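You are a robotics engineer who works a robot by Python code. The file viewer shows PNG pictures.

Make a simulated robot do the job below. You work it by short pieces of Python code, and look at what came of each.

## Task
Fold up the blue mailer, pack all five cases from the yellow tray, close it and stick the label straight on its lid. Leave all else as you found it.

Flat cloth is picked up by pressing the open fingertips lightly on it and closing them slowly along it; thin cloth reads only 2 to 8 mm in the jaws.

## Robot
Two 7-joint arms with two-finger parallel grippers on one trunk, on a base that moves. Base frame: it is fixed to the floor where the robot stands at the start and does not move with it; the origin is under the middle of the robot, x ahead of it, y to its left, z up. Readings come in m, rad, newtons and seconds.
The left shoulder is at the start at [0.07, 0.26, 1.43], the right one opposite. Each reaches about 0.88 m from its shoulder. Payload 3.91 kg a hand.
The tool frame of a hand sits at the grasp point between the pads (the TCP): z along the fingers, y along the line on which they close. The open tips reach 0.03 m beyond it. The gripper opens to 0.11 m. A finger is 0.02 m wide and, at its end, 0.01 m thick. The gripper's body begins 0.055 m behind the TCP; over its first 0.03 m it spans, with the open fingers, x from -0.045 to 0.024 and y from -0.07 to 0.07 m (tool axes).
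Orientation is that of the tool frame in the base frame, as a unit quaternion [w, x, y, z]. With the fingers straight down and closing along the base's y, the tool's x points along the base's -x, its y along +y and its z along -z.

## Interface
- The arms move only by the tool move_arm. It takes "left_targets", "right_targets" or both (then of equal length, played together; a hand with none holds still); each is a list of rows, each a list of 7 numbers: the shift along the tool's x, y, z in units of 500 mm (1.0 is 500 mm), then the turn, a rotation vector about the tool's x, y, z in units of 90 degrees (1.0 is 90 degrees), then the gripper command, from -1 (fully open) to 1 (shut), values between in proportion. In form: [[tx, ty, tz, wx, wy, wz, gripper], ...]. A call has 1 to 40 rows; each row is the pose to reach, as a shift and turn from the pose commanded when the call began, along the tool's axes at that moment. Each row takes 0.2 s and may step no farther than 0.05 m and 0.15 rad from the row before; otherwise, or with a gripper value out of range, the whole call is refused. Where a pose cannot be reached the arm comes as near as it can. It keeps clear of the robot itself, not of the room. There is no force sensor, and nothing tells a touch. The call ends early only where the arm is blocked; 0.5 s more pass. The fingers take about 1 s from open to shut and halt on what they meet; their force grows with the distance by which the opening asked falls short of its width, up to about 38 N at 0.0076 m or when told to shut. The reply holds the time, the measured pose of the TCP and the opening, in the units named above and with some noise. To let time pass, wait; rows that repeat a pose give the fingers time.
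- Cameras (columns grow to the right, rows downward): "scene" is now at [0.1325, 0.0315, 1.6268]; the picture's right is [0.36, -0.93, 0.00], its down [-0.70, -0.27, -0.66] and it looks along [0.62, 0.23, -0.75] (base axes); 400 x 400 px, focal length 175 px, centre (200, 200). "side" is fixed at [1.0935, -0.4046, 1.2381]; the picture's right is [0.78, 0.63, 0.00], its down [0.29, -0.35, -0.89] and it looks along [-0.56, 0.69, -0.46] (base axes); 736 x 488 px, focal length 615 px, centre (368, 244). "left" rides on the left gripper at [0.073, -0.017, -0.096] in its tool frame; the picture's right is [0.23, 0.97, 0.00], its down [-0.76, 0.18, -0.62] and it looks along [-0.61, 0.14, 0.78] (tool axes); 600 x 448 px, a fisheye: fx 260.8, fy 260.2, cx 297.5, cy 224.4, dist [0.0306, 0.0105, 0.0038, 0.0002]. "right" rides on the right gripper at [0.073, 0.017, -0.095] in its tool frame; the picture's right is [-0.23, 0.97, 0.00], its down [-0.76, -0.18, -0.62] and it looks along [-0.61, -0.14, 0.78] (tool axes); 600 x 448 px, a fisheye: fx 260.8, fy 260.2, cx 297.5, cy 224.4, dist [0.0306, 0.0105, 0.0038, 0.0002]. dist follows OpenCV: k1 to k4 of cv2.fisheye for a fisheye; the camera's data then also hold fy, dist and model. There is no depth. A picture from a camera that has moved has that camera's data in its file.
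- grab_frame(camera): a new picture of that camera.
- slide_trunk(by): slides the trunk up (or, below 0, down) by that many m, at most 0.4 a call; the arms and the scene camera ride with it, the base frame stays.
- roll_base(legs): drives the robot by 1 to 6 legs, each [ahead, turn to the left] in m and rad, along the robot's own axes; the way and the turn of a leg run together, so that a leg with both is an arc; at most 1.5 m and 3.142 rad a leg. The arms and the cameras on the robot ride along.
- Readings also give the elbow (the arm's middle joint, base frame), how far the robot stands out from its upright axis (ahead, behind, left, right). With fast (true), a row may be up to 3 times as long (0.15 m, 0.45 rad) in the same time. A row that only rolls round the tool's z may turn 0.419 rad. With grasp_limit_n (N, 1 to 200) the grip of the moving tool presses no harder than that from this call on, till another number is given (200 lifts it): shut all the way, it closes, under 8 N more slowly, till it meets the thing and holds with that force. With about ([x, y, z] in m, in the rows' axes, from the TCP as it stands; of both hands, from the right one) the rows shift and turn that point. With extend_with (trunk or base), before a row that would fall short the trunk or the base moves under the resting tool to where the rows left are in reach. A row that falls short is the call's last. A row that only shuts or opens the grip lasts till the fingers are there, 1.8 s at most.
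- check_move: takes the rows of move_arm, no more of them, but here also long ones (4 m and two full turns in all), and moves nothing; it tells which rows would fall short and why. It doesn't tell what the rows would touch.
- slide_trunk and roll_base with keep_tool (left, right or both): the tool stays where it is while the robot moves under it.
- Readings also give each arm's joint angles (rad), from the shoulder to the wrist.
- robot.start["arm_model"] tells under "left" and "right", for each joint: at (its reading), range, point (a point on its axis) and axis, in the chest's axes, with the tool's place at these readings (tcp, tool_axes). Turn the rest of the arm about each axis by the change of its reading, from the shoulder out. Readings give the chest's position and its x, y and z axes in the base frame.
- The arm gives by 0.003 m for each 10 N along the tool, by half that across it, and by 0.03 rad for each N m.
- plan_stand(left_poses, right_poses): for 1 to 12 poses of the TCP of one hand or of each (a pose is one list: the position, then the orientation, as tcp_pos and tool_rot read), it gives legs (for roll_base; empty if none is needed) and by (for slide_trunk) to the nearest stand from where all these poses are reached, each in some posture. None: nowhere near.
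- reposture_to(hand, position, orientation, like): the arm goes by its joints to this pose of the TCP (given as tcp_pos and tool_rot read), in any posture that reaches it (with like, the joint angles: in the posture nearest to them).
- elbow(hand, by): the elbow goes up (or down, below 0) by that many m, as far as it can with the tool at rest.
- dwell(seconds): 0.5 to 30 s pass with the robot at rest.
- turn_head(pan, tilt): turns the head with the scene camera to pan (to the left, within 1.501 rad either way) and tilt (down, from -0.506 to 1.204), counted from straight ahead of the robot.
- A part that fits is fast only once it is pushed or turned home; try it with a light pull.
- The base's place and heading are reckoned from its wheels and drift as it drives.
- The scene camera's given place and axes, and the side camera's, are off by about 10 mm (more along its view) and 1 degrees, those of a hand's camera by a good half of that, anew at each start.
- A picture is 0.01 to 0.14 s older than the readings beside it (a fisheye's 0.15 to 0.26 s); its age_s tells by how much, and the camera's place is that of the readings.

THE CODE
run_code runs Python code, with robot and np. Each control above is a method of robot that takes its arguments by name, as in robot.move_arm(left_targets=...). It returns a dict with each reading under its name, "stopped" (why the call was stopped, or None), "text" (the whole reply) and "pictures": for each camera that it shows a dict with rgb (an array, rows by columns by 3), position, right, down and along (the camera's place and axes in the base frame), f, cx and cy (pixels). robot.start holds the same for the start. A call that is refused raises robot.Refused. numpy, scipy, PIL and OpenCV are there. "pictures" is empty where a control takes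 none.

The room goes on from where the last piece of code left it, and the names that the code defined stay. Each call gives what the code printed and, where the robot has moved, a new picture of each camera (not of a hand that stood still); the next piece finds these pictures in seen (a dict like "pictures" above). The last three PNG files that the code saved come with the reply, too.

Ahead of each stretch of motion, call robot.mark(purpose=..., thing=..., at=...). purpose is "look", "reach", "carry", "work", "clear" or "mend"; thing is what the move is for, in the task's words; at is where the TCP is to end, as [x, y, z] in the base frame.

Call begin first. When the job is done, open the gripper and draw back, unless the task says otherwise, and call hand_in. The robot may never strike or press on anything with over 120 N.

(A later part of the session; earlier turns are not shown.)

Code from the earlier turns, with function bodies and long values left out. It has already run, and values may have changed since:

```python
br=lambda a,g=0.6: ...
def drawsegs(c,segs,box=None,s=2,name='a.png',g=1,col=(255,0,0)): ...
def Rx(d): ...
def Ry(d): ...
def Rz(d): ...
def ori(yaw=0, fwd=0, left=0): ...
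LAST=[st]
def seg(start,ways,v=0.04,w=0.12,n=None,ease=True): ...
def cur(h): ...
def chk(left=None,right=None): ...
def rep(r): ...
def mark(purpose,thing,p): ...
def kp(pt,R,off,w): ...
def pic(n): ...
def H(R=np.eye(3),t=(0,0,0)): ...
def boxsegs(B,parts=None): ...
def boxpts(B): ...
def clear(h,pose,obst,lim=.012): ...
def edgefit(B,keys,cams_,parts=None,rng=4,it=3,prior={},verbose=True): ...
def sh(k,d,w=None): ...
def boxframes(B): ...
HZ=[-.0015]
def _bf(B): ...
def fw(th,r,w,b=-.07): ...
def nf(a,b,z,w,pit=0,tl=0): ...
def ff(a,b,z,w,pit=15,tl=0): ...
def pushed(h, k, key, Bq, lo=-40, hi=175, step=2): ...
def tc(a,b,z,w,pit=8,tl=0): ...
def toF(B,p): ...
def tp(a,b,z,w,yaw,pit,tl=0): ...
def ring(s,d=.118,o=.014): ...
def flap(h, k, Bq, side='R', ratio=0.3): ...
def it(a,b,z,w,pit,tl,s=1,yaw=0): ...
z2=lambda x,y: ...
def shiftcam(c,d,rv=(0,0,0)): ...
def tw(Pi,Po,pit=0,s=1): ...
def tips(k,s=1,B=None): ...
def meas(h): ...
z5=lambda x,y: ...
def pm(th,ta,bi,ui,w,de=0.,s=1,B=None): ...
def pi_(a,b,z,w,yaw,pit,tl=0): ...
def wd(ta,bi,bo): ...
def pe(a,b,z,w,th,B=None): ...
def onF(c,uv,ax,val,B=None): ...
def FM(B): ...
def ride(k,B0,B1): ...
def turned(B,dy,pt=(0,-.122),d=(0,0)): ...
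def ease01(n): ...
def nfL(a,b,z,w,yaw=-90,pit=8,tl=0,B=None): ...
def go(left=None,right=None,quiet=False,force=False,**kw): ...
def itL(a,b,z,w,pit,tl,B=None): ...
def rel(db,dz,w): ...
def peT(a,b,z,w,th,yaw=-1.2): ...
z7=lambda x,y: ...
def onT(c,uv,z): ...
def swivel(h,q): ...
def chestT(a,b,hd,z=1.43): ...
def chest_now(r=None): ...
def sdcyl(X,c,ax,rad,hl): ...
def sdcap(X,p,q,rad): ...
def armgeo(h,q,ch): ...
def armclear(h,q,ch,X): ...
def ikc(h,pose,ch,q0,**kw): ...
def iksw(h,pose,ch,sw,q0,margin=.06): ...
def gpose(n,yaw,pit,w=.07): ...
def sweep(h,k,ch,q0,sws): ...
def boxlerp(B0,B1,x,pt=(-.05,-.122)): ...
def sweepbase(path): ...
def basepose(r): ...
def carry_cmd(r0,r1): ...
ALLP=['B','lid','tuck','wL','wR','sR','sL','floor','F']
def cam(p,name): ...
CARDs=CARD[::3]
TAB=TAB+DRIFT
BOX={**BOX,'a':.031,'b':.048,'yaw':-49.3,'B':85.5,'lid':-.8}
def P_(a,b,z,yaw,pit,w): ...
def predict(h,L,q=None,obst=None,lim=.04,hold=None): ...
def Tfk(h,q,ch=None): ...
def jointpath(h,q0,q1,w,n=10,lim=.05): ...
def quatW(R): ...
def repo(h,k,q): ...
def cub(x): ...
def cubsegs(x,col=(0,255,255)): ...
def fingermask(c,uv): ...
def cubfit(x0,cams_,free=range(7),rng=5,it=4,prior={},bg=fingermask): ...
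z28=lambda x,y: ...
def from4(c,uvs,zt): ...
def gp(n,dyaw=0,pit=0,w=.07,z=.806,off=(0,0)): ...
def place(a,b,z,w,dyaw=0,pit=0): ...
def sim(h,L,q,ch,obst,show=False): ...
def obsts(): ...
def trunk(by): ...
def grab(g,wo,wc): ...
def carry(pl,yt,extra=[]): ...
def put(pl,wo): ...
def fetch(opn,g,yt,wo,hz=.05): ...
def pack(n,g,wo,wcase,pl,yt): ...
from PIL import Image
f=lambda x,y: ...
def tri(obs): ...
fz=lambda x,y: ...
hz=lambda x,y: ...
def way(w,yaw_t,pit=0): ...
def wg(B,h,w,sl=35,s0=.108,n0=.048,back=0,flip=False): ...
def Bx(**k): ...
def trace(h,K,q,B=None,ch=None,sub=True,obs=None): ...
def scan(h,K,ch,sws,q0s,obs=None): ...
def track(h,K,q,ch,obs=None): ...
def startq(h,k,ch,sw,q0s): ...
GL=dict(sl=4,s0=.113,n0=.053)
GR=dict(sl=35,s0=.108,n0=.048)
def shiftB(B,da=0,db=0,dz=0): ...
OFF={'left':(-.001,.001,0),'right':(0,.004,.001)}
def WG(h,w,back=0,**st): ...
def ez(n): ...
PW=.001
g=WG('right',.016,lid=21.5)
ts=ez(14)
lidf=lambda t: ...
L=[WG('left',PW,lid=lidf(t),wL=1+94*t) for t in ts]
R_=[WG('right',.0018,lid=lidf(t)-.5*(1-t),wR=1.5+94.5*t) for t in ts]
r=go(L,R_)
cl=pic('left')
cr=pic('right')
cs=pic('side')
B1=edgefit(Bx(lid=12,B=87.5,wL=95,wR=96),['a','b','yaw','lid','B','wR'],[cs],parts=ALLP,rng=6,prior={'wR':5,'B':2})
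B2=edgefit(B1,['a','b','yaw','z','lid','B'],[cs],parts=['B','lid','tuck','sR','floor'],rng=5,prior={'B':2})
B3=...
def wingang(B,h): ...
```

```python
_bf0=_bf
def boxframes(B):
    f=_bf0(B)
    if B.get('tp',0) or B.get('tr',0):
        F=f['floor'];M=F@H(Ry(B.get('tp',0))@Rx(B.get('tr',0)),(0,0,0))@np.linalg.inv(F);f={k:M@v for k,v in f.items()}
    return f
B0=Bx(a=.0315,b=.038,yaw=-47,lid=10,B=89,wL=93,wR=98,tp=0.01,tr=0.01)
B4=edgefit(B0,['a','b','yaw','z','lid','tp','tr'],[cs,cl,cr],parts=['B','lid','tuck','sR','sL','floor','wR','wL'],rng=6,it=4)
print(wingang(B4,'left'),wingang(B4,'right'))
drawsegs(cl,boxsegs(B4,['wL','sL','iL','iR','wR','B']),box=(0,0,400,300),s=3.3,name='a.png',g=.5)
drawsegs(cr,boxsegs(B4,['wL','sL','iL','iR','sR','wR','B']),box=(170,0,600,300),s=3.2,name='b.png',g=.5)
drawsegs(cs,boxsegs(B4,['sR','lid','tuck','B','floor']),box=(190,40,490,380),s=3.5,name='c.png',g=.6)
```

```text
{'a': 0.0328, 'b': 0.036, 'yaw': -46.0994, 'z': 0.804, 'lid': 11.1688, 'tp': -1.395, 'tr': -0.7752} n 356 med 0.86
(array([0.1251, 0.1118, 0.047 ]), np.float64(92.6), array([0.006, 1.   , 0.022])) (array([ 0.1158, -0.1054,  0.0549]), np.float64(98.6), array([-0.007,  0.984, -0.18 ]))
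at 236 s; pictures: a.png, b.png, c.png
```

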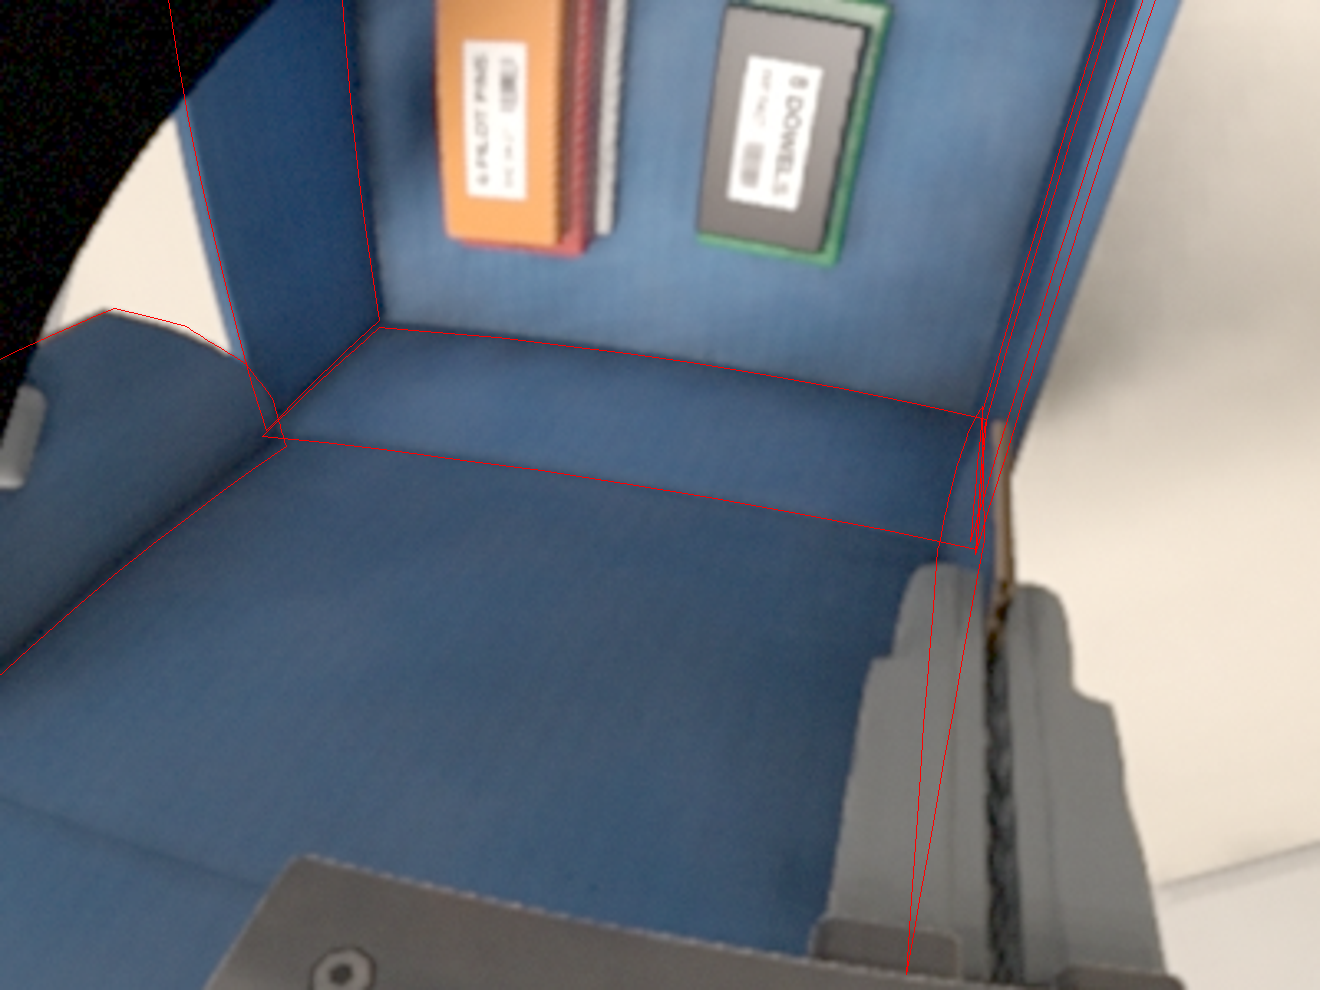

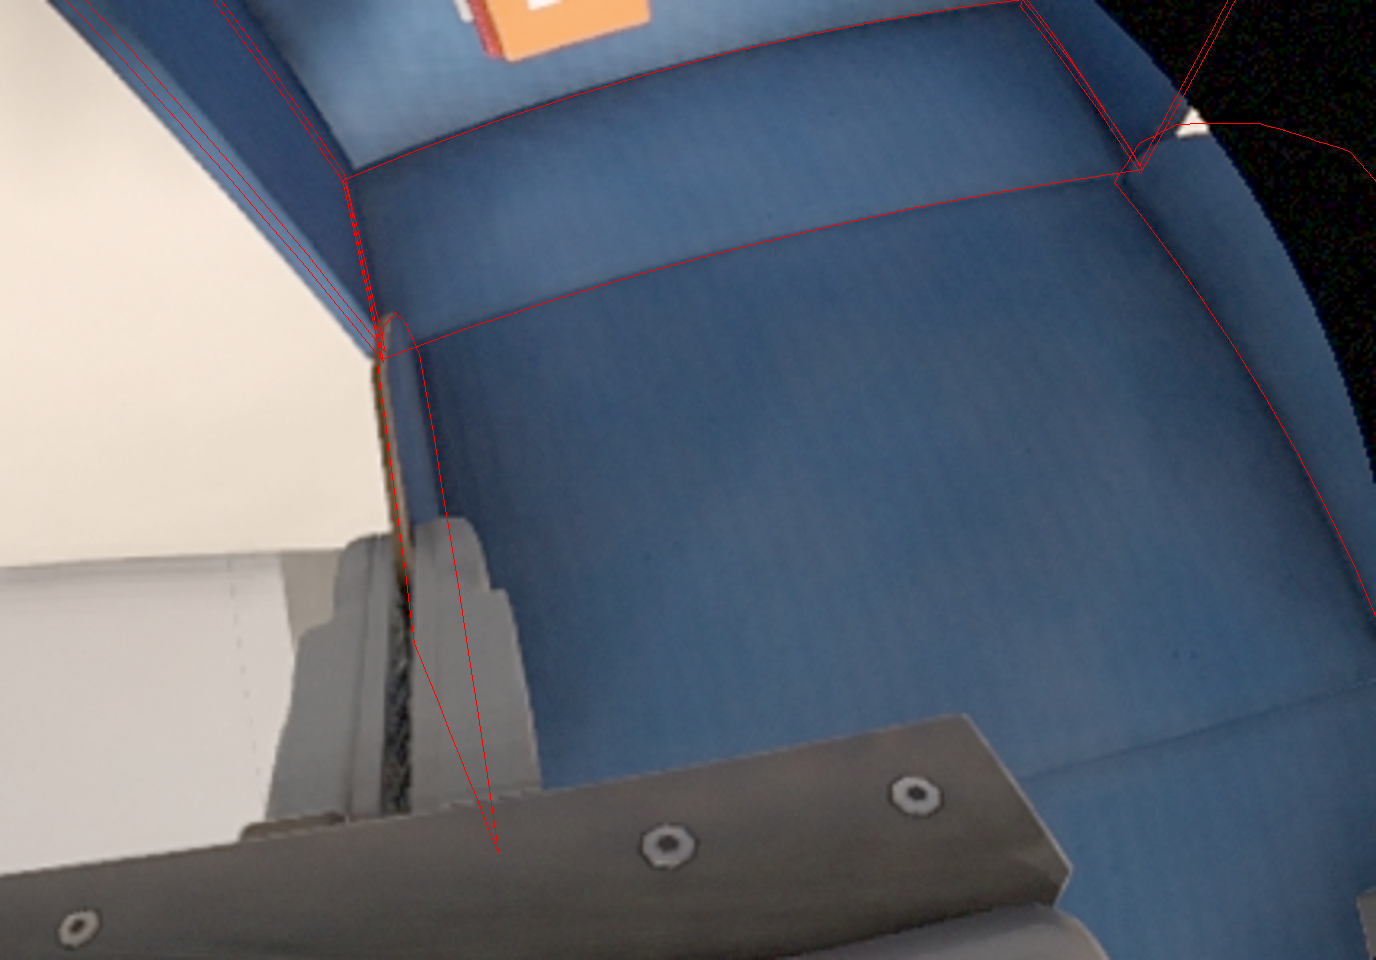

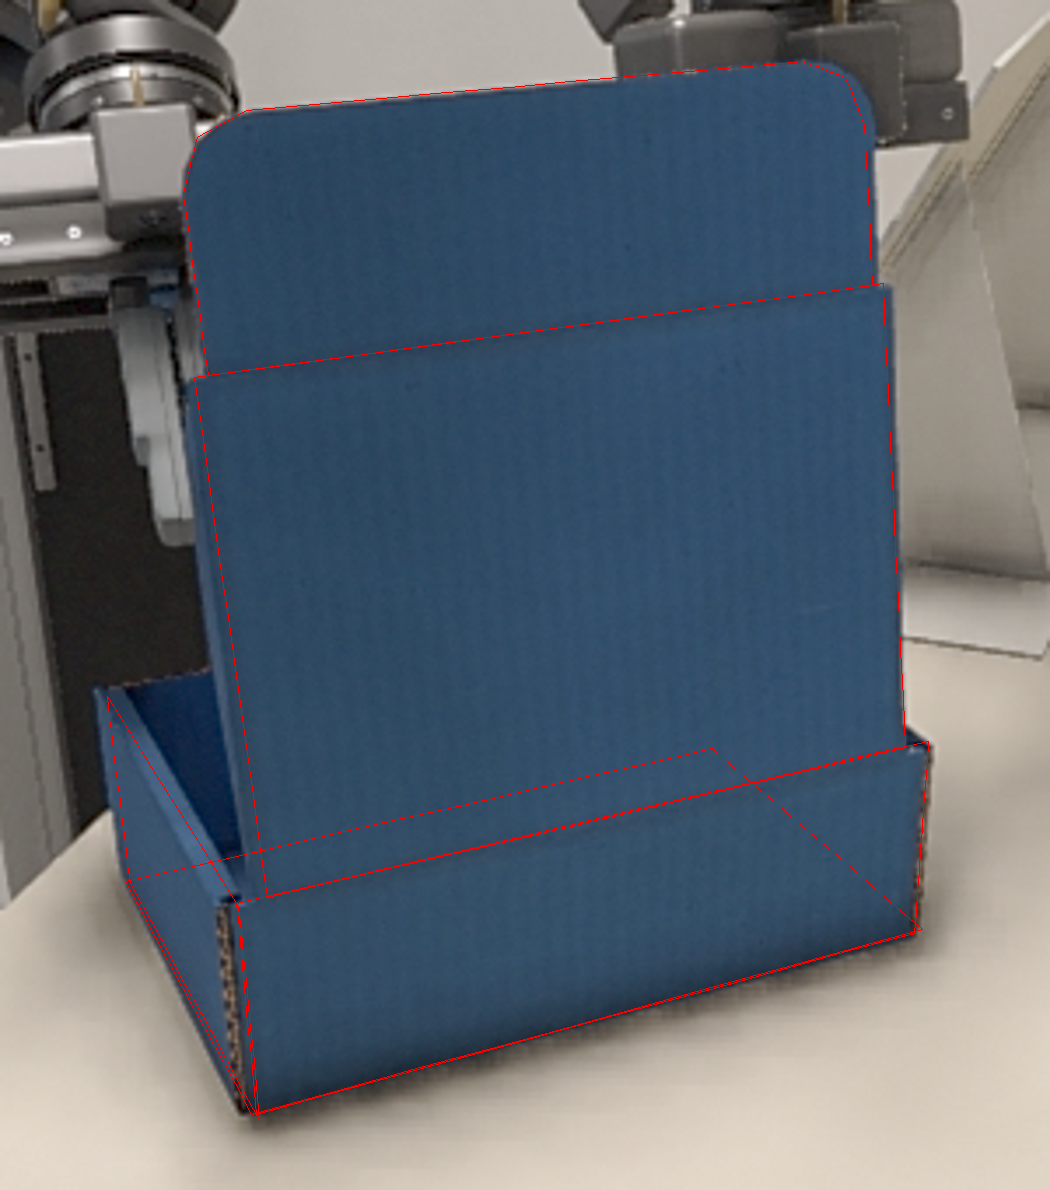

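```python
Bh=dict(B4);Bh.update(wL=92,wR=98)
def rel(h,B):
    M=np.linalg.inv(boxframes(B)['wL' if h=='left' else 'wR']);p,R,w=cur(h);return M[:3,:3]@p+M[:3,3],M[:3,:3]@R,w
def atw(h,B,k,w=None):
    M=boxframes(B)['wL' if h=='left' else 'wR'];return M[:3,:3]@k[0]+M[:3,3],M[:3,:3]@k[1],k[2] if w is None else w
RELL,RELR=rel('left',Bh),rel('right',Bh)
def mix(A,B,t): return {k:A.get(k,0)+(B.get(k,0)-A.get(k,0))*t for k in set(A)|set(B)}
Bflat=dict(Bh);Bflat.update(tp=0,tr=0,z=.8035,wL=95,wR=97,B=89)
Bend=dict(Bflat);Bend['lid']=51
SS=[]
for t in ez(9):
    b=mix(Bh,Bflat,min(1,t/.3));b['lid']=Bh['lid']+(51-Bh['lid'])*t;SS.append(b)
L=[atw('left',b,RELL) for b in SS];R_=[atw('right',b,RELR) for b in SS]
qL=np.array(LAST[0]['left_joint angles']);qR=np.array(LAST[0]['right_joint angles'])
trace('left',L[1::2]+L[-1:],qL,SS[1::2]+SS[-1:]);trace('right',R_[1::2]+R_[-1:],qR,SS[1::2]+SS[-1:]);_=chk(L,R_)
print(clear('right',R_[-1],{'tab':TAB},.05),tips(R_[-1],B=Bend),tips(L[-1],B=Bend))
```

```text
0 [0.107 0.12  1.001] e 0.0000 sw 111 d 0.46 [ 1.46  0.69 -1.72  1.77 -1.29 -0.48  2.97] j6 70 ['box:motor 4']
1 [0.094 0.131 0.984] e 0.0071 sw 97 d 0.44 [ 1.15  0.72 -1.39  1.87 -1.44 -0.83  2.97] j6 66 ['box:motor 3']
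2 [0.082 0.143 0.963] e 0.0076 sw 91 d 0.42 [ 0.96  0.71 -1.28  1.95 -1.44 -1.15  2.97] el 40 ['box:motor 3']
3 [0.074 0.152 0.94 ] e 0.0001 sw 102 d 0.42 [ 1.04  0.7  -1.64  1.98 -1.13 -1.39  2.97] el 47 ['box:motor 3']
4 [0.072 0.154 0.935] e 0.0001 sw 109 d 0.43 [ 1.12  0.69 -1.81  1.98 -0.98 -1.42  2.97] j5 52 ['box:motor 3']
0 [-0.056 -0.014  0.986] e 0.0000 sw -45 d 0.56 [ 0.77 -0.04 -1.29  1.41  0.27 -1.27  0.96] j6 125 []
1 [-0.068 -0.004  0.966] e 0.0000 sw -59 d 0.56 [ 0.84  0.01 -1.62  1.41  0.59 -1.17  1.02] j6 124 []
2 [-0.077  0.005  0.943] e 0.0000 sw -66 d 0.57 [ 0.84 -0.02 -1.89  1.29  0.94 -1.05  1.  ] j6 124 []
3 [-0.083  0.011  0.918] e 0.0000 sw -66 d 0.59 [ 0.77 -0.09 -2.03  1.06  1.14 -0.89  1.03] j6 90 []
4 [-0.084  0.012  0.913] e 0.0000 sw -65 d 0.60 [ 0.74 -0.11 -2.05  0.99  1.17 -0.84  1.05] j6 79 []
check: left hand would fall short: row 4, 5, 6, 7 (row 4: joint 5, 7 at its end (1 is at the shoulder); short by 0.012 m and 0.07 rad; another posture of the arm reaches the last pose; with extend_with the robot looks for a place from which the rows are in reach)
['tab:cam 23'] (array([-0.0335, -0.0969,  0.1059]), array([-0.0342, -0.1036,  0.1052]), 0.0018) (array([-0.0345,  0.1156,  0.1126]), array([-0.0342,  0.1096,  0.113 ]), 0.001)
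at 236 s; pictures: scene, side
```

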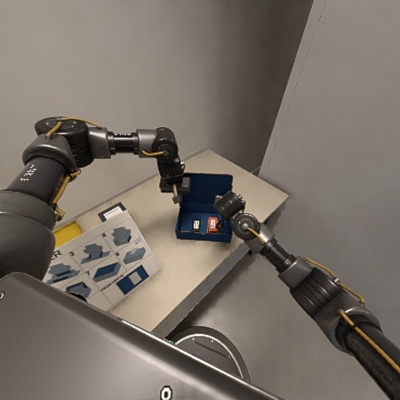

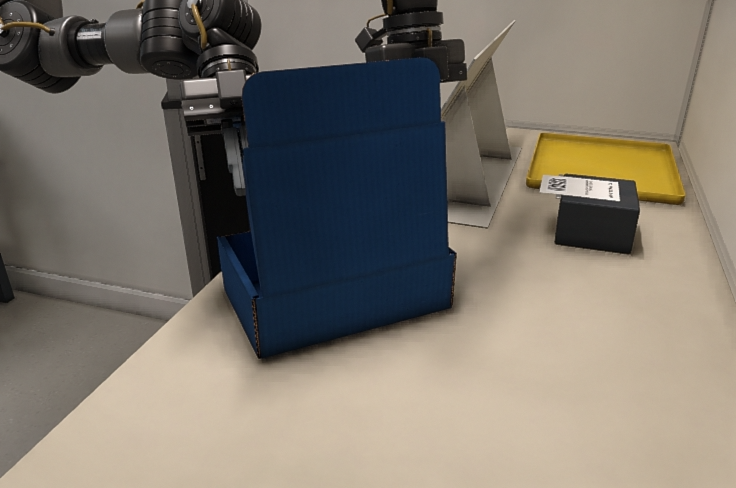

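```python
def lower(yaw,wL=95):
    Bf=dict(Bflat);Bf['wL']=wL;SS=[]
    for t in ez(9):
        b=mix(Bh,Bf,min(1,t/.3));b['lid']=Bh['lid']+(51-Bh['lid'])*t;b['yaw']=Bh['yaw']+(yaw-Bh['yaw'])*min(1,t/.55);SS.append(b)
    return SS,[atw('left',b,RELL) for b in SS],[atw('right',b,RELR) for b in SS]
for yaw in(-51,-55):
    SS,L,R_=lower(yaw,94.5);print(yaw)
    trace('left',L[1::2]+L[-1:],qL,SS[1::2]+SS[-1:]);trace('right',R_[1::2]+R_[-1:],qR,SS[1::2]+SS[-1:]);_=chk(L,R_)
```

```text
-51
0 [0.11  0.118 1.001] e 0.0000 sw 113 d 0.47 [ 1.49  0.69 -1.78  1.77 -1.23 -0.46  2.93] j6 70 ['box:motor 4']
1 [0.1   0.127 0.984] e 0.0000 sw 114 d 0.44 [ 1.43  0.71 -1.82  1.9  -1.16 -0.72  2.97] j6 70 ['box:motor 3']
2 [0.091 0.139 0.963] e 0.0000 sw 114 d 0.42 [ 1.34  0.73 -1.88  1.98 -1.02 -1.01  2.93] j6 69 ['box:motor 3']
3 [0.084 0.149 0.94 ] e 0.0001 sw 124 d 0.43 [ 1.39  0.68 -2.22  2.   -0.54 -1.27  2.77] j5 65 ['box:motor 3']
4 [0.082 0.15  0.935] e 0.0000 sw 131 d 0.43 [ 1.44  0.61 -2.38  1.99 -0.41 -1.31  2.79] j5 62 ['box:motor 3']
0 [-0.058 -0.012  0.986] e 0.0000 sw -47 d 0.56 [ 0.79 -0.04 -1.32  1.41  0.3  -1.3   0.98] j6 125 []
1 [-0.07   0.003  0.966] e 0.0000 sw -63 d 0.56 [ 0.89 -0.02 -1.72  1.39  0.64 -1.27  1.1 ] j6 122 []
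2 [-0.079  0.014  0.943] e 0.0000 sw -76 d 0.57 [ 0.93 -0.09 -2.07  1.26  0.99 -1.25  1.15] j6 122 []
3 [-0.084  0.021  0.918] e 0.0000 sw -78 d 0.60 [ 0.85 -0.18 -2.27  1.01  1.2  -1.16  1.19] j6 88 []
4 [-0.085  0.022  0.913] e 0.0000 sw -77 d 0.60 [ 0.82 -0.2  -2.3   0.94  1.22 -1.13  1.21] j6 77 []
check: every row is in reach
-55
0 [0.112 0.116 1.001] e 0.0000 sw 113 d 0.47 [ 1.49  0.7  -1.78  1.76 -1.22 -0.45  2.89] j6 69 ['box:motor 4']
1 [0.105 0.123 0.984] e 0.0000 sw 113 d 0.45 [ 1.43  0.74 -1.82  1.88 -1.1  -0.7   2.85] j6 68 ['box:motor 3']
2 [0.099 0.135 0.963] e 0.0000 sw 113 d 0.43 [ 1.33  0.79 -1.88  1.97 -0.85 -0.98  2.7 ] j6 66 ['box:motor 3']
3 [0.091 0.145 0.94 ] e 0.0001 sw 121 d 0.43 [ 1.38  0.75 -2.28  1.99 -0.12 -1.2   2.33] j5 37 ['box:motor 3']
4 [0.09  0.147 0.935] e 0.0000 sw 128 d 0.43 [ 1.43  0.68 -2.47  1.98  0.13 -1.24  2.27] j5 29 ['box:motor 3']
0 [-0.059 -0.009  0.986] e 0.0000 sw -48 d 0.56 [ 0.8  -0.04 -1.35  1.41  0.32 -1.33  1.01] j6 124 []
1 [-0.072  0.009  0.966] e 0.0000 sw -67 d 0.56 [ 0.92 -0.05 -1.79  1.38  0.66 -1.35  1.18] j6 121 []
2 [-0.08   0.022  0.943] e 0.0000 sw -83 d 0.58 [ 0.99 -0.15 -2.18  1.25  0.95 -1.4   1.31] j6 119 []
3 [-0.085  0.03   0.918] e 0.0000 sw -91 d 0.60 [ 0.93 -0.25 -2.45  1.01  1.12 -1.4   1.41] j6 89 []
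4 [-0.086  0.031  0.913] e 0.0000 sw -91 d 0.61 [ 0.9  -0.27 -2.5   0.94  1.14 -1.4   1.43] j6 77 []
check: every row is in reach
at 236 s; pictures: scene, side
```

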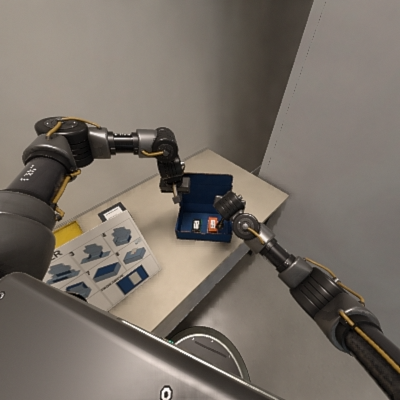

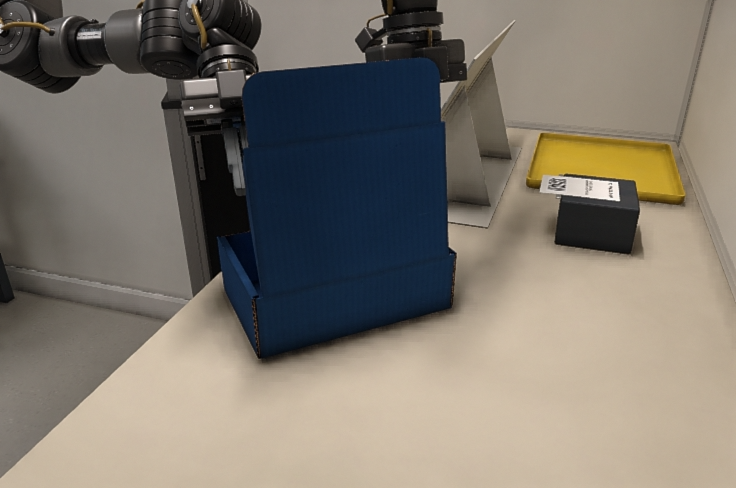

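```python
SS,L,R_=lower(-52,94.5)
mark('work','lid of the mailer',L[-1][0]);r=go(L,R_)
cl=pic('left');cr=pic('right');cs=pic('side');cc=pic('scene')
B0=dict(SS[-1]);B0.update(tp=.01,tr=.01)
B5=edgefit(B0,['a','b','yaw','z','lid','tp','tr','tuck'],[cs,cl,cr],parts=['B','lid','tuck','sR','sL','floor','F'],rng=6,it=4,prior={'tuck':3})
print(wingang(B5,'left'),wingang(B5,'right'))
drawsegs(cl,boxsegs(B5,['wL','iL','wR']),s=2.2,name='a.png',g=.5)
drawsegs(cr,boxsegs(B5,['wL','iR','wR']),s=2.2,name='b.png',g=.5)
drawsegs(cs,boxsegs(B5,['sR','lid','tuck','B']),box=(130,40,490,380),s=3.3,name='c.png',g=.6)
```

```text
t 238.2 stopped None chest z 1.3464
  left [0.0838 0.1511 0.9374] off mm [-0.4  1.6  2.5] deg [-0.6 -0.4  0.1] w 0.0017 q [ 1.41  0.68 -2.39  2.01 -0.05 -1.32  2.41] el [0.18 0.38 1.27]
  right [-0.0869  0.0223  0.9145] off mm [-1.5 -2.2  1.9] deg [-0.  -0.2 -0.8] w 0.0019 q [ 0.9  -0.23 -2.44  0.96  1.18 -1.3   1.35] el [-0.4   0.11  1.1 ]
{'a': 0.0322, 'b': 0.0368, 'yaw': -53.1185, 'z': 0.8026, 'lid': 50.3533, 'tp': 1.8037, 'tr': -0.0312, 'tuck': -4.5125} n 303 med 0.42
(array([0.1288, 0.1102, 0.0496]), np.float64(94.2), array([0.016, 0.996, 0.084])) (array([ 0.1165, -0.1056,  0.0564]), np.float64(98.2), array([ 0.01 ,  0.989, -0.146]))
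at 238 s; pictures: scene, right, left, side, a.png, b.png, c.png
```

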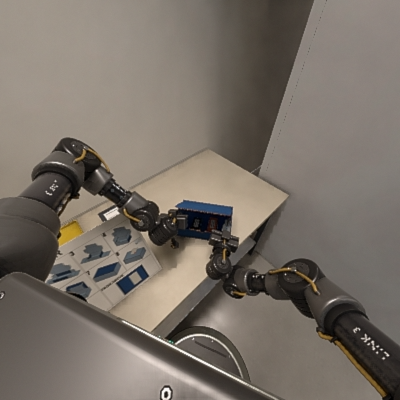

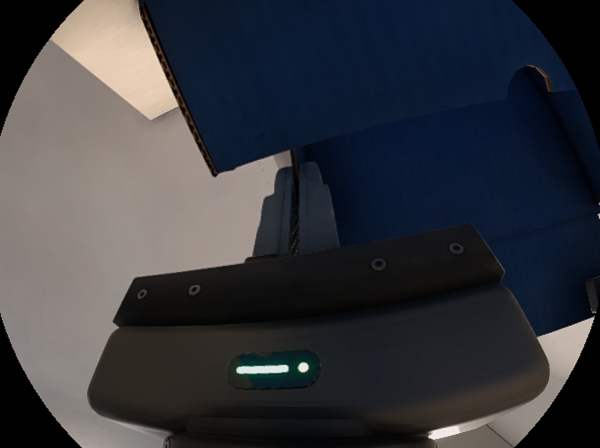

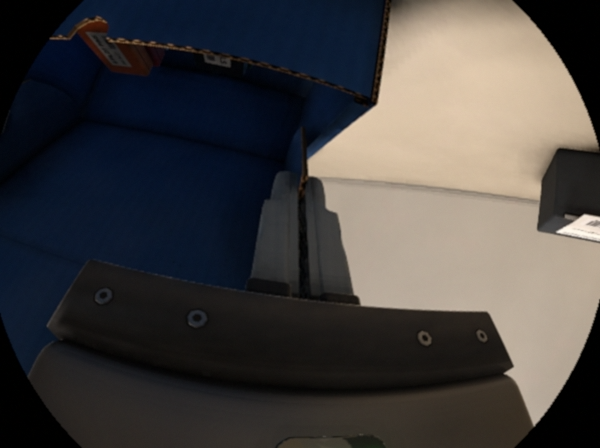

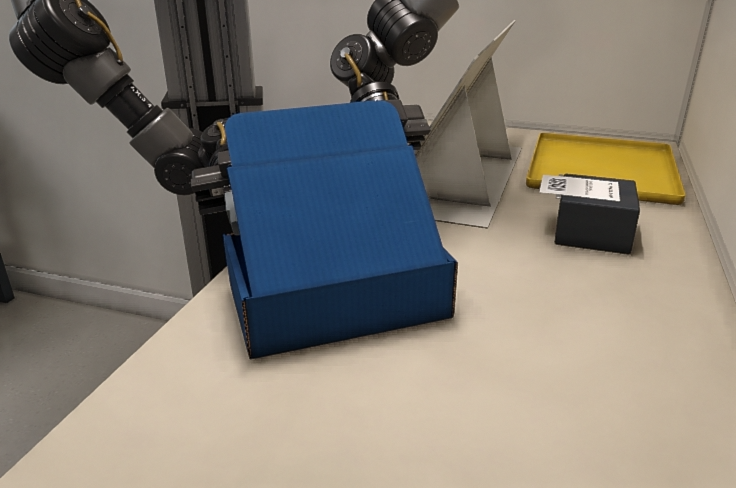

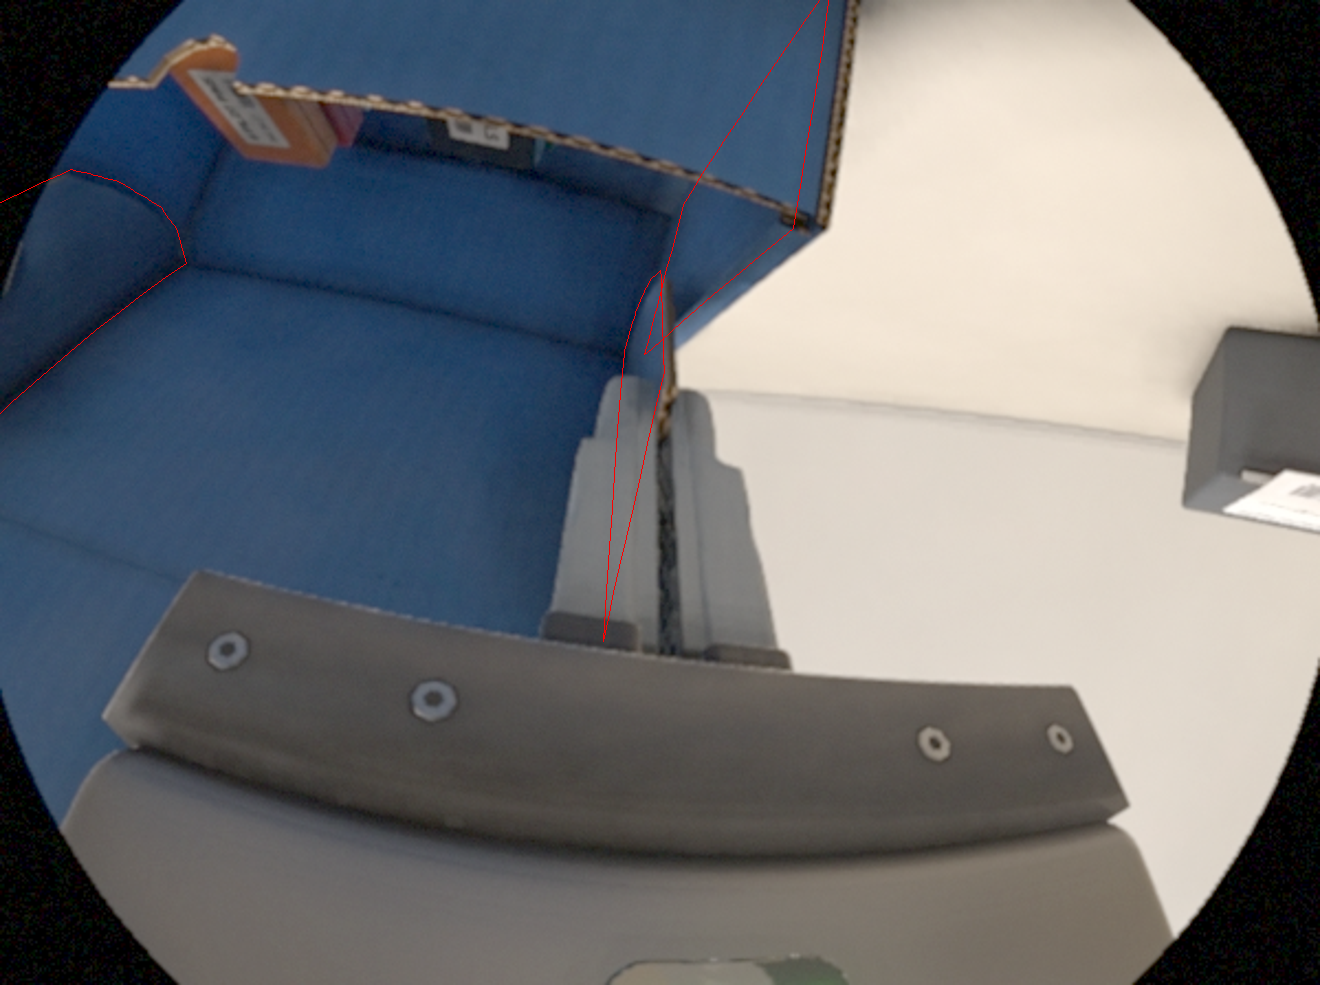

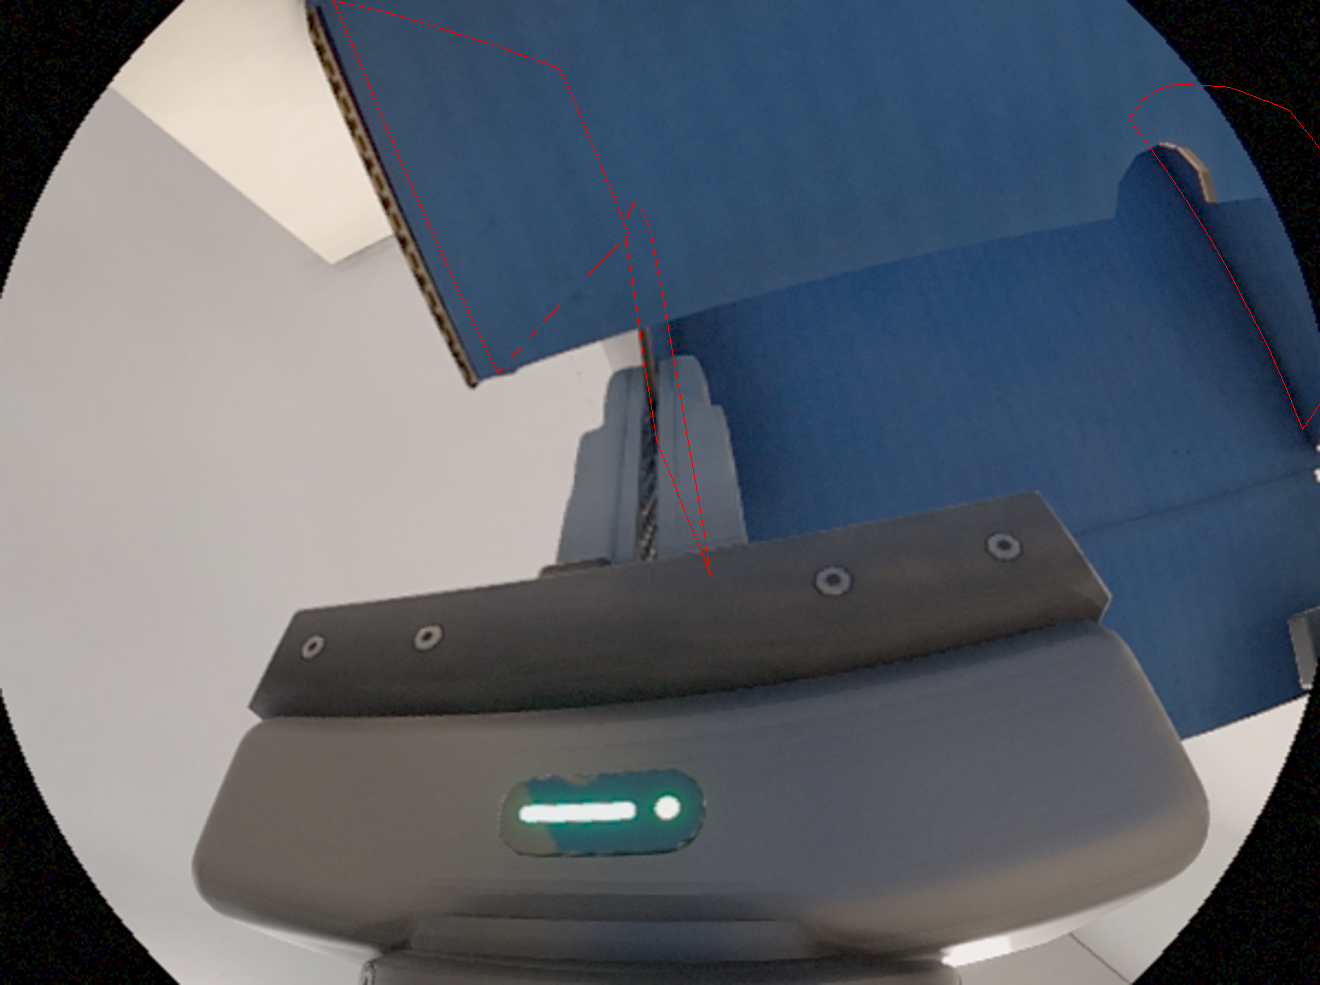

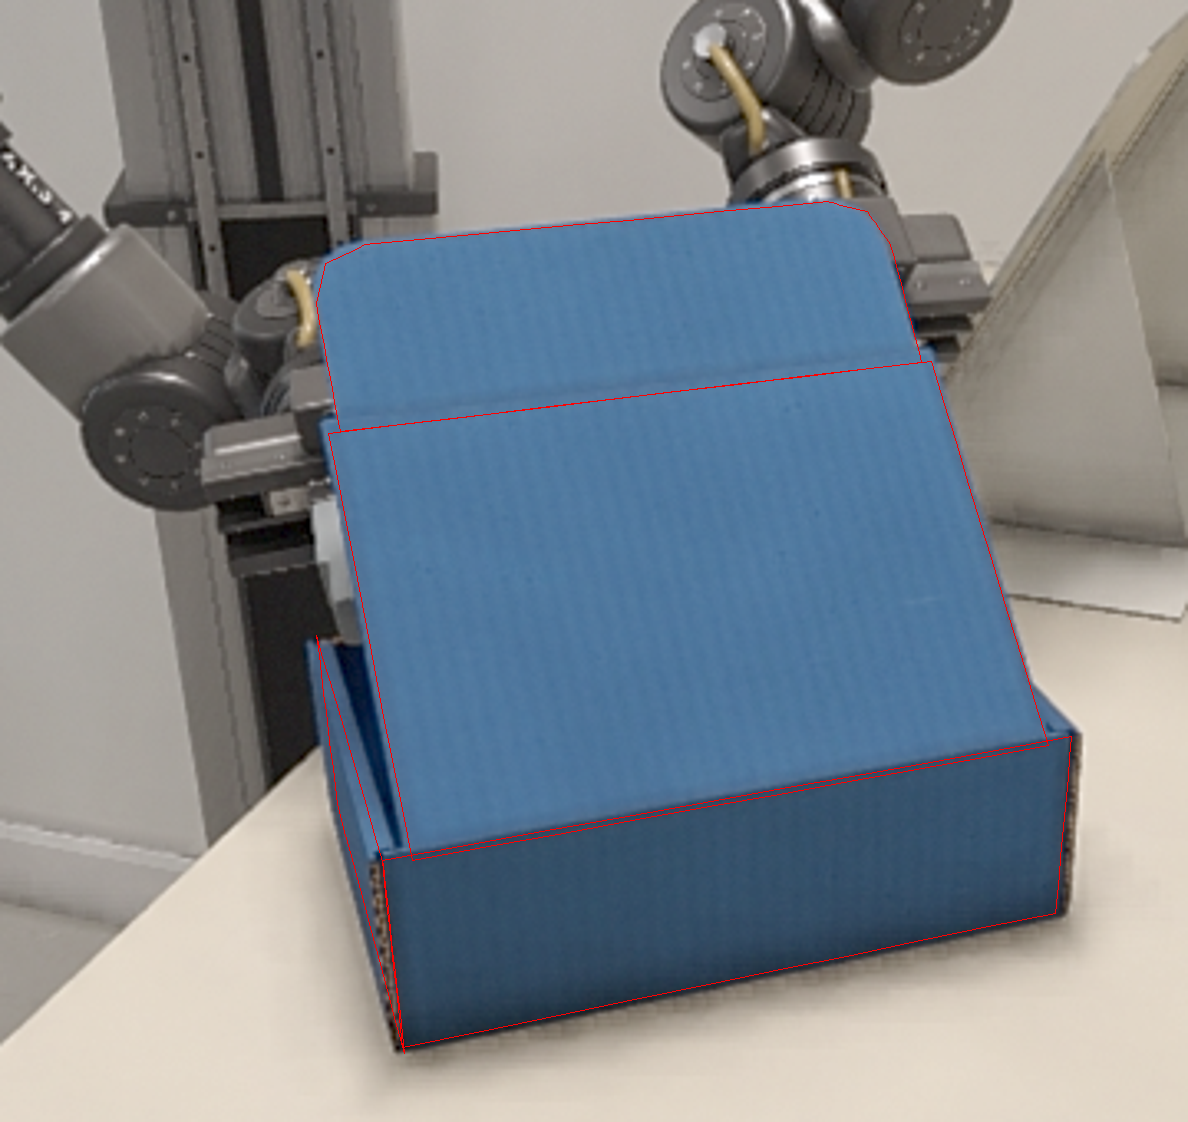

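```python
BOX.update(a=.0322,b=.0368,yaw=-53,z=.803,B=89,F=88,lid=48.8,tuck=-2,wL=91,wR=97,tp=0,tr=0)
def touch(B,part,r,b,yaw,pit,w=.004,gap=0,tl=0):
    M=boxframes(B)[part];R=Rz(B['yaw'])@Rx(tl)@Rz(yaw)@ori(0,pit);m=-M[:3,2]
    C=np.array([[sx*.009,sy*(w/2+.009),0] for sx in(1,-1) for sy in(1,-1)]);d=-(C@R.T@m).min()
    return kp((M@[r,b,-.003,1])[:3]+m*(d+gap),R,[0,0,.03],w)
for th in(80,85,90,95): print(th,clear('right',meas('right'),{'tuck':boxpts(Bx(tuck=th))['tuck']},.02))
k0=cur('left');ML=boxframes(BOX)['lid'];eb=ML[:3,1];en=-ML[:3,2];es=ML[:3,0]
def LP(s,b,n,yaw,pit,w,B=None):
    M=boxframes(B or BOX)['lid'];return kp((M@[s,b,n,1])[:3],Rz(BOX['yaw'])@Rz(yaw)@ori(0,pit),[0,0,.03],w)
print(np.linalg.inv(ML)@np.r_[k0[0]+k0[1]@[0,0,.03],1])
ko=(k0[0],k0[1],.014)
KL=[ko,LP(.16,.118,.058,-3,50,.014),LP(.185,.145,.035,-10,42,.008),LP(.2,.14,-.02,-18,30,.004),LP(.21,.085,-.028,-20,24,.004)]
TK=dict(r=.052,b=.06,yaw=-20,pit=24)
ths=[0,15,30,45,60,73,84];KS=[touch(Bx(tuck=t),'tuck',**TK) for t in ths]
qL=np.array(LAST[0]['left_joint angles']);qR=np.array(LAST[0]['right_joint angles'])
OBS=obsts();L1=seg(ko,KL[1:]+KS[:1],v=.035,w=.12)
sim('left',L1,qL,chest_now(),{'card':CARDs,'box':np.concatenate([v for k,v in boxpts(BOX).items() if k in('lid','tuck')])},show=True)
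trace('left',KL+KS,qL,[BOX]*5+[Bx(tuck=t) for t in ths]);_=chk(L1+KS[1:])
```

```text
80 ['tuck:body 18', 'tuck:F+ 10', 'tuck:F- 16']
85 ['tuck:F+ 6', 'tuck:F- 12']
90 ['tuck:F+ 2', 'tuck:F- 9']
95 ['tuck:f+ 19', 'tuck:f- 19', 'tuck:F+ -1', 'tuck:F- 6']
[0.1122 0.1099 0.0499 1.    ]
[0.075 0.164 0.943] sw 130 j5 48 [ 1.5  0.7 -2.5  2.1 -0.  -1.3  2.4] ['box:motor 19']
[0.068 0.188 0.963] sw 124 j5 38 [ 1.4  0.8 -2.5  2.2  0.5 -1.3  1.8] []
[0.083 0.202 0.986] sw 131 j5 62 [ 1.6  0.8 -2.5  2.2 -0.1 -1.2  2.3] []
[0.095 0.204 1.009] sw 133 j6 72 [ 1.8  0.9 -2.5  2.3 -0.4 -0.9  2.4] []
[0.104 0.192 1.035] sw 134 j6 87 [ 1.9  0.8 -2.5  2.2 -0.5 -0.7  2.5] []
[0.105 0.173 1.057] sw 135 j6 115 [ 2.   0.8 -2.5  2.2 -0.6 -0.5  2.5] ['box:f- 19']
[0.08  0.152 1.065] sw 137 j6 145 [ 2.   0.7 -2.5  2.1 -0.7 -0.4  2.7] ['box:f+ 18', 'box:f- 15']
[0.05  0.139 1.064] sw 138 j6 164 [ 2.   0.6 -2.5  2.1 -0.7 -0.4  2.8] ['box:f+ 11', 'box:f- 8']
[0.037 0.137 1.056] sw 139 j6 162 [ 2.   0.5 -2.4  2.1 -0.7 -0.4  2.8] ['box:f+ 2', 'box:f- 0', 'box:F+ 15', 'box:F- 15']
arm (np.float64(0.038), 'j5', [0.07, 0.19, 0.96]) err 0.0006 qmargin 0.03 sw 139 [ 2.   0.5 -2.4  2.1 -0.7 -0.4  2.8] ['box:F+ 15', 'box:F- 15', 'box:f+ 11', 'box:f+ 18', 'box:f+ 2']
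0 [0.084 0.149 0.935] e 0.0000 sw 124 d 0.43 [ 1.39  0.69 -2.34  2.   -0.09 -1.31  2.41] j5 45 ['box:motor 12']
1 [0.068 0.188 0.962] e 0.0006 sw 124 d 0.38 [ 1.42  0.76 -2.54  2.18  0.55 -1.32  1.76] j5 37 []
2 [0.091 0.205 0.999] e 0.0002 sw 132 d 0.36 [ 1.73  0.87 -2.54  2.25 -0.26 -1.03  2.36] j6 71 []
3 [0.107 0.178 1.053] e 0.0000 sw 135 d 0.38 [ 2.01  0.8  -2.53  2.17 -0.59 -0.52  2.53] j6 108 []
4 [0.063 0.144 1.067] e 0.0000 sw 138 d 0.39 [ 2.03  0.6  -2.47  2.12 -0.69 -0.36  2.71] j6 159 ['box:f- 14']
5 [0.037 0.137 1.056] e 0.0000 sw 139 d 0.39 [ 1.99  0.53 -2.45  2.13 -0.7  -0.4   2.8 ] j6 163 ['box:f+ 4', 'box:f- 2']
6 [0.031 0.145 1.045] e 0.0000 sw 140 d 0.38 [ 1.97  0.52 -2.46  2.16 -0.69 -0.45  2.81] j6 159 ['box:f+ 4', 'box:f- 2']
7 [0.026 0.151 1.031] e 0.0000 sw 140 d 0.38 [ 1.93  0.52 -2.46  2.17 -0.68 -0.49  2.81] j6 150 ['box:f+ 3', 'box:f- 2']
8 [0.025 0.154 1.015] e 0.0000 sw 140 d 0.38 [ 1.89  0.51 -2.47  2.15 -0.66 -0.53  2.8 ] j6 141 ['box:f+ 2', 'box:f- 2']
9 [0.026 0.152 1.   ] e 0.0000 sw 140 d 0.39 [ 1.85  0.51 -2.47  2.12 -0.64 -0.54  2.77] j6 134 ['box:f+ 2', 'box:f- 3']
10 [0.028 0.149 0.99 ] e 0.0000 sw 140 d 0.40 [ 1.82  0.51 -2.48  2.09 -0.62 -0.55  2.74] j6 129 ['box:f+ 2', 'box:f- 4']
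11 [0.03  0.146 0.983] e 0.0000 sw 140 d 0.41 [ 1.8   0.51 -2.48  2.07 -0.61 -0.55  2.72] j6 127 ['box:f+ 2', 'box:f- 5']
check: every row is in reach
at 238 s; pictures: scene, side
```

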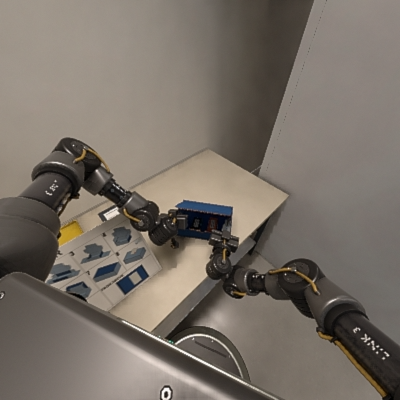

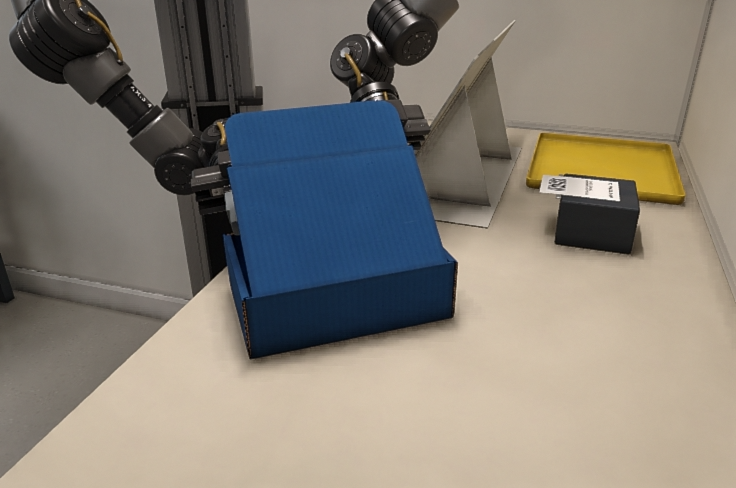

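```python
KL=[ko,LP(.152,.113,.060,0,50,.014),LP(.178,.142,.04,-4,40,.008),LP(.197,.138,-.02,-12,30,.004),LP(.21,.07,-.028,-18,24,.004)]
TK=dict(b=.03,yaw=-18,pit=24)
KS=[touch(Bx(tuck=t),'tuck',.052,**TK) for t in ths]
L1=seg(ko,KL[1:]+[touch(BOX,'tuck',.052,gap=.008,**TK)],v=.035,w=.12)
q=sim('left',L1,qL,chest_now(),{'card':CARDs,'box':np.concatenate([v for k,v in boxpts(BOX).items() if k in('lid','tuck')])},show=True)
B84=Bx(tuck=84);kr=cur('right');print(np.linalg.inv(ML)@np.r_[kr[0]+kr[1]@[0,0,.03],1])
RT_=dict(b=-.055,yaw=28,pit=36)
kro=(kr[0],kr[1],.012)
KR=[kro,LP(.135,-.112,.074,-5,82,.012),LP(.15,-.15,.065,3,68,.006),LP(.15,-.155,.0,15,50,.004),LP(.125,-.115,-.032,24,40,.004),touch(B84,'lid',.112,gap=.008,**RT_)]
R1=seg(kro,KR[1:],v=.035,w=.13)
qr=sim('right',R1,qR,chest_now(),{'tab':TAB,'box':np.concatenate([v for k,v in boxpts(Bx(tuck=84,wR=88)).items() if k in('lid','tuck','sR','F','wR')])},show=True)
fin=[(49,84,.052),(53,97,.05),(59,107,.048),(66,107,.042),(73,104,.028)]
BS=[Bx(lid=l,tuck=t) for l,t,_ in fin];LF=[touch(B,'tuck',f[2],**TK) for B,f in zip(BS,fin)];RF=[touch(B,'lid',.112,**RT_) for B in BS+[Bx(lid=91,tuck=90)]]
trace('left',KS[-1:]+LF,q,BS[:1]+BS);trace('right',RF,qr,BS+[Bx(lid=91,tuck=90)])
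_=chk(L1[1::2]+KS[1:]+[KS[-1]]*len(KR)+LF+[sh(LF[-1],[-.03,.04,.03])],[kr]*(len(L1[1::2])+len(KS)-1)+KR+RF)
```

```text
[0.074 0.162 0.941] sw 125 j5 49 [ 1.4  0.7 -2.4  2.1 -0.1 -1.3  2.4] ['box:motor 19']
[0.067 0.184 0.96 ] sw 117 j5 55 [ 1.3  0.8 -2.2  2.2 -0.2 -1.4  2.3] []
[0.081 0.197 0.979] sw 126 j6 81 [ 1.5  0.8 -2.2  2.2 -0.7 -1.2  2.8] []
[0.093 0.198 1.002] sw 126 j6 78 [ 1.6  0.9 -2.2  2.2 -0.8 -1.   2.8] []
[0.101 0.188 1.031] sw 124 j6 93 [ 1.7  0.9 -2.2  2.2 -0.9 -0.8  2.7] ['box:F- 20']
[0.104 0.171 1.054] sw 123 j6 117 [ 1.8  0.9 -2.2  2.2 -0.9 -0.5  2.7] ['box:f- 18']
[0.082 0.153 1.063] sw 123 j6 143 [ 1.8  0.8 -2.1  2.1 -1.  -0.4  2.7] ['box:f+ 17', 'box:f- 14']
[0.055 0.137 1.067] sw 124 j6 167 [ 1.8  0.7 -2.1  2.1 -1.  -0.4  2.7] ['box:f+ 17', 'box:f- 14']
[0.029 0.12  1.066] sw 125 j6 166 [ 1.8  0.6 -2.1  2.1 -1.  -0.4  2.8] ['box:f+ 14', 'box:f- 11']
[0.017 0.113 1.063] sw 126 j6 163 [ 1.8  0.6 -2.1  2.1 -1.  -0.4  2.9] ['box:f+ 12', 'box:f- 9']
arm (np.float64(0.049), 'j5', [0.07, 0.16, 0.94]) err 0.0001 qmargin 0.14 sw 126 [ 1.8  0.6 -2.1  2.1 -1.  -0.4  2.9] ['box:F- 20', 'box:f+ 12', 'box:f+ 14', 'box:f+ 17', 'box:f- 11']
[ 0.1042 -0.1033  0.053   1.    ]
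[-0.098  0.039  0.914] sw -90 j6 81 [ 0.9 -0.3 -2.5  1.   1.3 -1.4  1.2] ['box:f+ 15', 'box:f- -5', 'box:F+ 10', 'box:F- 17']
[-0.127  0.046  0.923] sw -94 j6 104 [ 0.9 -0.2 -2.5  1.2  1.4 -1.4  1. ] ['box:f+ 13', 'box:F+ 14']
[-0.144  0.036  0.933] sw -101 j6 145 [ 1.1 -0.1 -2.5  1.4  1.4 -1.4  1. ] []
[-0.149  0.023  0.945] sw -94 j6 172 [ 1.1  0.  -2.3  1.6  1.2 -1.3  1.1] []
[-0.145  0.007  0.967] sw -77 j6 171 [ 1.   0.2 -1.9  1.7  0.6 -1.2  1.1] []
[-0.136 -0.01   0.988] sw -58 j6 174 [ 0.8  0.3 -1.3  1.8 -0.  -1.2  1.1] []
[-0.122 -0.022  1.001] sw -44 j6 176 [ 0.7  0.2 -0.9  1.7 -0.5 -1.2  1.2] []
[-0.092 -0.029  1.007] sw -38 j6 163 [ 0.7  0.  -0.8  1.5 -0.8 -1.2  1.2] ['box:f+ 13', 'box:F+ 15']
[-0.058 -0.029  1.008] sw -38 j6 146 [ 0.8 -0.1 -0.7  1.3 -0.9 -1.1  1.2] []
[-0.03  -0.01   0.999] sw -39 j6 135 [ 0.8 -0.1 -0.8  1.2 -0.9 -1.1  1.1] ['box:f+ 14', 'box:f- 19', 'box:F+ 18']
[-0.019  0.     0.994] sw -39 j6 131 [ 0.8 -0.2 -0.8  1.2 -0.9 -1.1  1.1] ['box:f+ 9', 'box:f- 13', 'box:F+ 12', 'box:F- 19']
arm (np.float64(0.081), 'j6', [-0.1, 0.04, 0.91]) err 0.0137 qmargin 0.03 sw -39 [ 0.8 -0.2 -0.8  1.2 -0.9 -1.1  1.1] ['box:F+ 10', 'box:F+ 12', 'box:F+ 14', 'box:F+ 15', 'box:F+ 18']
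0 [0.006 0.128 0.983] e 0.0000 sw 126 d 0.41 [ 1.63  0.54 -2.15  2.03 -0.91 -0.58  2.79] j6 156 ['box:f+ 2', 'box:f- 5']
1 [0.006 0.128 0.982] e 0.0000 sw 126 d 0.41 [ 1.63  0.54 -2.15  2.03 -0.91 -0.58  2.79] j6 155 ['box:f+ 2', 'box:f- 5']
2 [0.007 0.126 0.966] e 0.0000 sw 126 d 0.42 [ 1.6   0.54 -2.16  2.   -0.87 -0.6   2.75] j6 149 ['box:f+ 2', 'box:f- 5']
3 [0.008 0.126 0.947] e 0.0000 sw 126 d 0.43 [ 1.55  0.53 -2.17  1.96 -0.83 -0.62  2.71] j6 142 ['box:f+ 2', 'box:f- 6', 'box:F+ 15']
4 [0.005 0.128 0.934] e 0.0000 sw 126 d 0.44 [ 1.52  0.53 -2.18  1.94 -0.8  -0.64  2.69] j6 136 ['box:f+ 2', 'box:f- 5', 'box:F+ 12']
5 [0.003 0.131 0.929] e 0.0000 sw 126 d 0.44 [ 1.51  0.53 -2.18  1.94 -0.79 -0.65  2.69] j6 134 ['box:f+ 2', 'box:f- 5', 'box:F+ 9']
0 [-0.023  0.005  0.988] e 0.0000 sw -39 d 0.59 [ 0.82 -0.15 -0.81  1.2  -0.85 -1.08  1.11] j5 128 ['box:f+ 2', 'box:f- 6', 'box:F+ 4', 'box:F- 11']
1 [-0.026  0.009  0.982] e 0.0000 sw -39 d 0.58 [ 0.81 -0.14 -0.82  1.22 -0.84 -1.09  1.11] j5 130 ['box:f+ 3', 'box:f- 5', 'box:F+ 6', 'box:F- 13']
2 [-0.031  0.016  0.973] e 0.0000 sw -39 d 0.58 [ 0.79 -0.13 -0.85  1.24 -0.82 -1.09  1.12] j5 133 ['box:f+ 3', 'box:f- 5', 'box:F+ 9', 'box:F- 15']
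3 [-0.036  0.022  0.961] e 0.0000 sw -40 d 0.58 [ 0.77 -0.11 -0.88  1.26 -0.78 -1.08  1.11] j6 137 ['box:f+ 2', 'box:f- 4', 'box:F+ 13']
4 [-0.04   0.028  0.948] e 0.0000 sw -41 d 0.58 [ 0.75 -0.1  -0.92  1.27 -0.74 -1.06  1.1 ] j6 141 ['box:f+ 2', 'box:f- 3']
5 [-0.045  0.034  0.91 ] e 0.0000 sw -44 d 0.59 [ 0.73 -0.07 -1.02  1.23 -0.61 -0.99  1.06] j6 147 ['box:f+ 1', 'box:f- 2']
check: every row is in reach
at 238 s; pictures: scene, side
```

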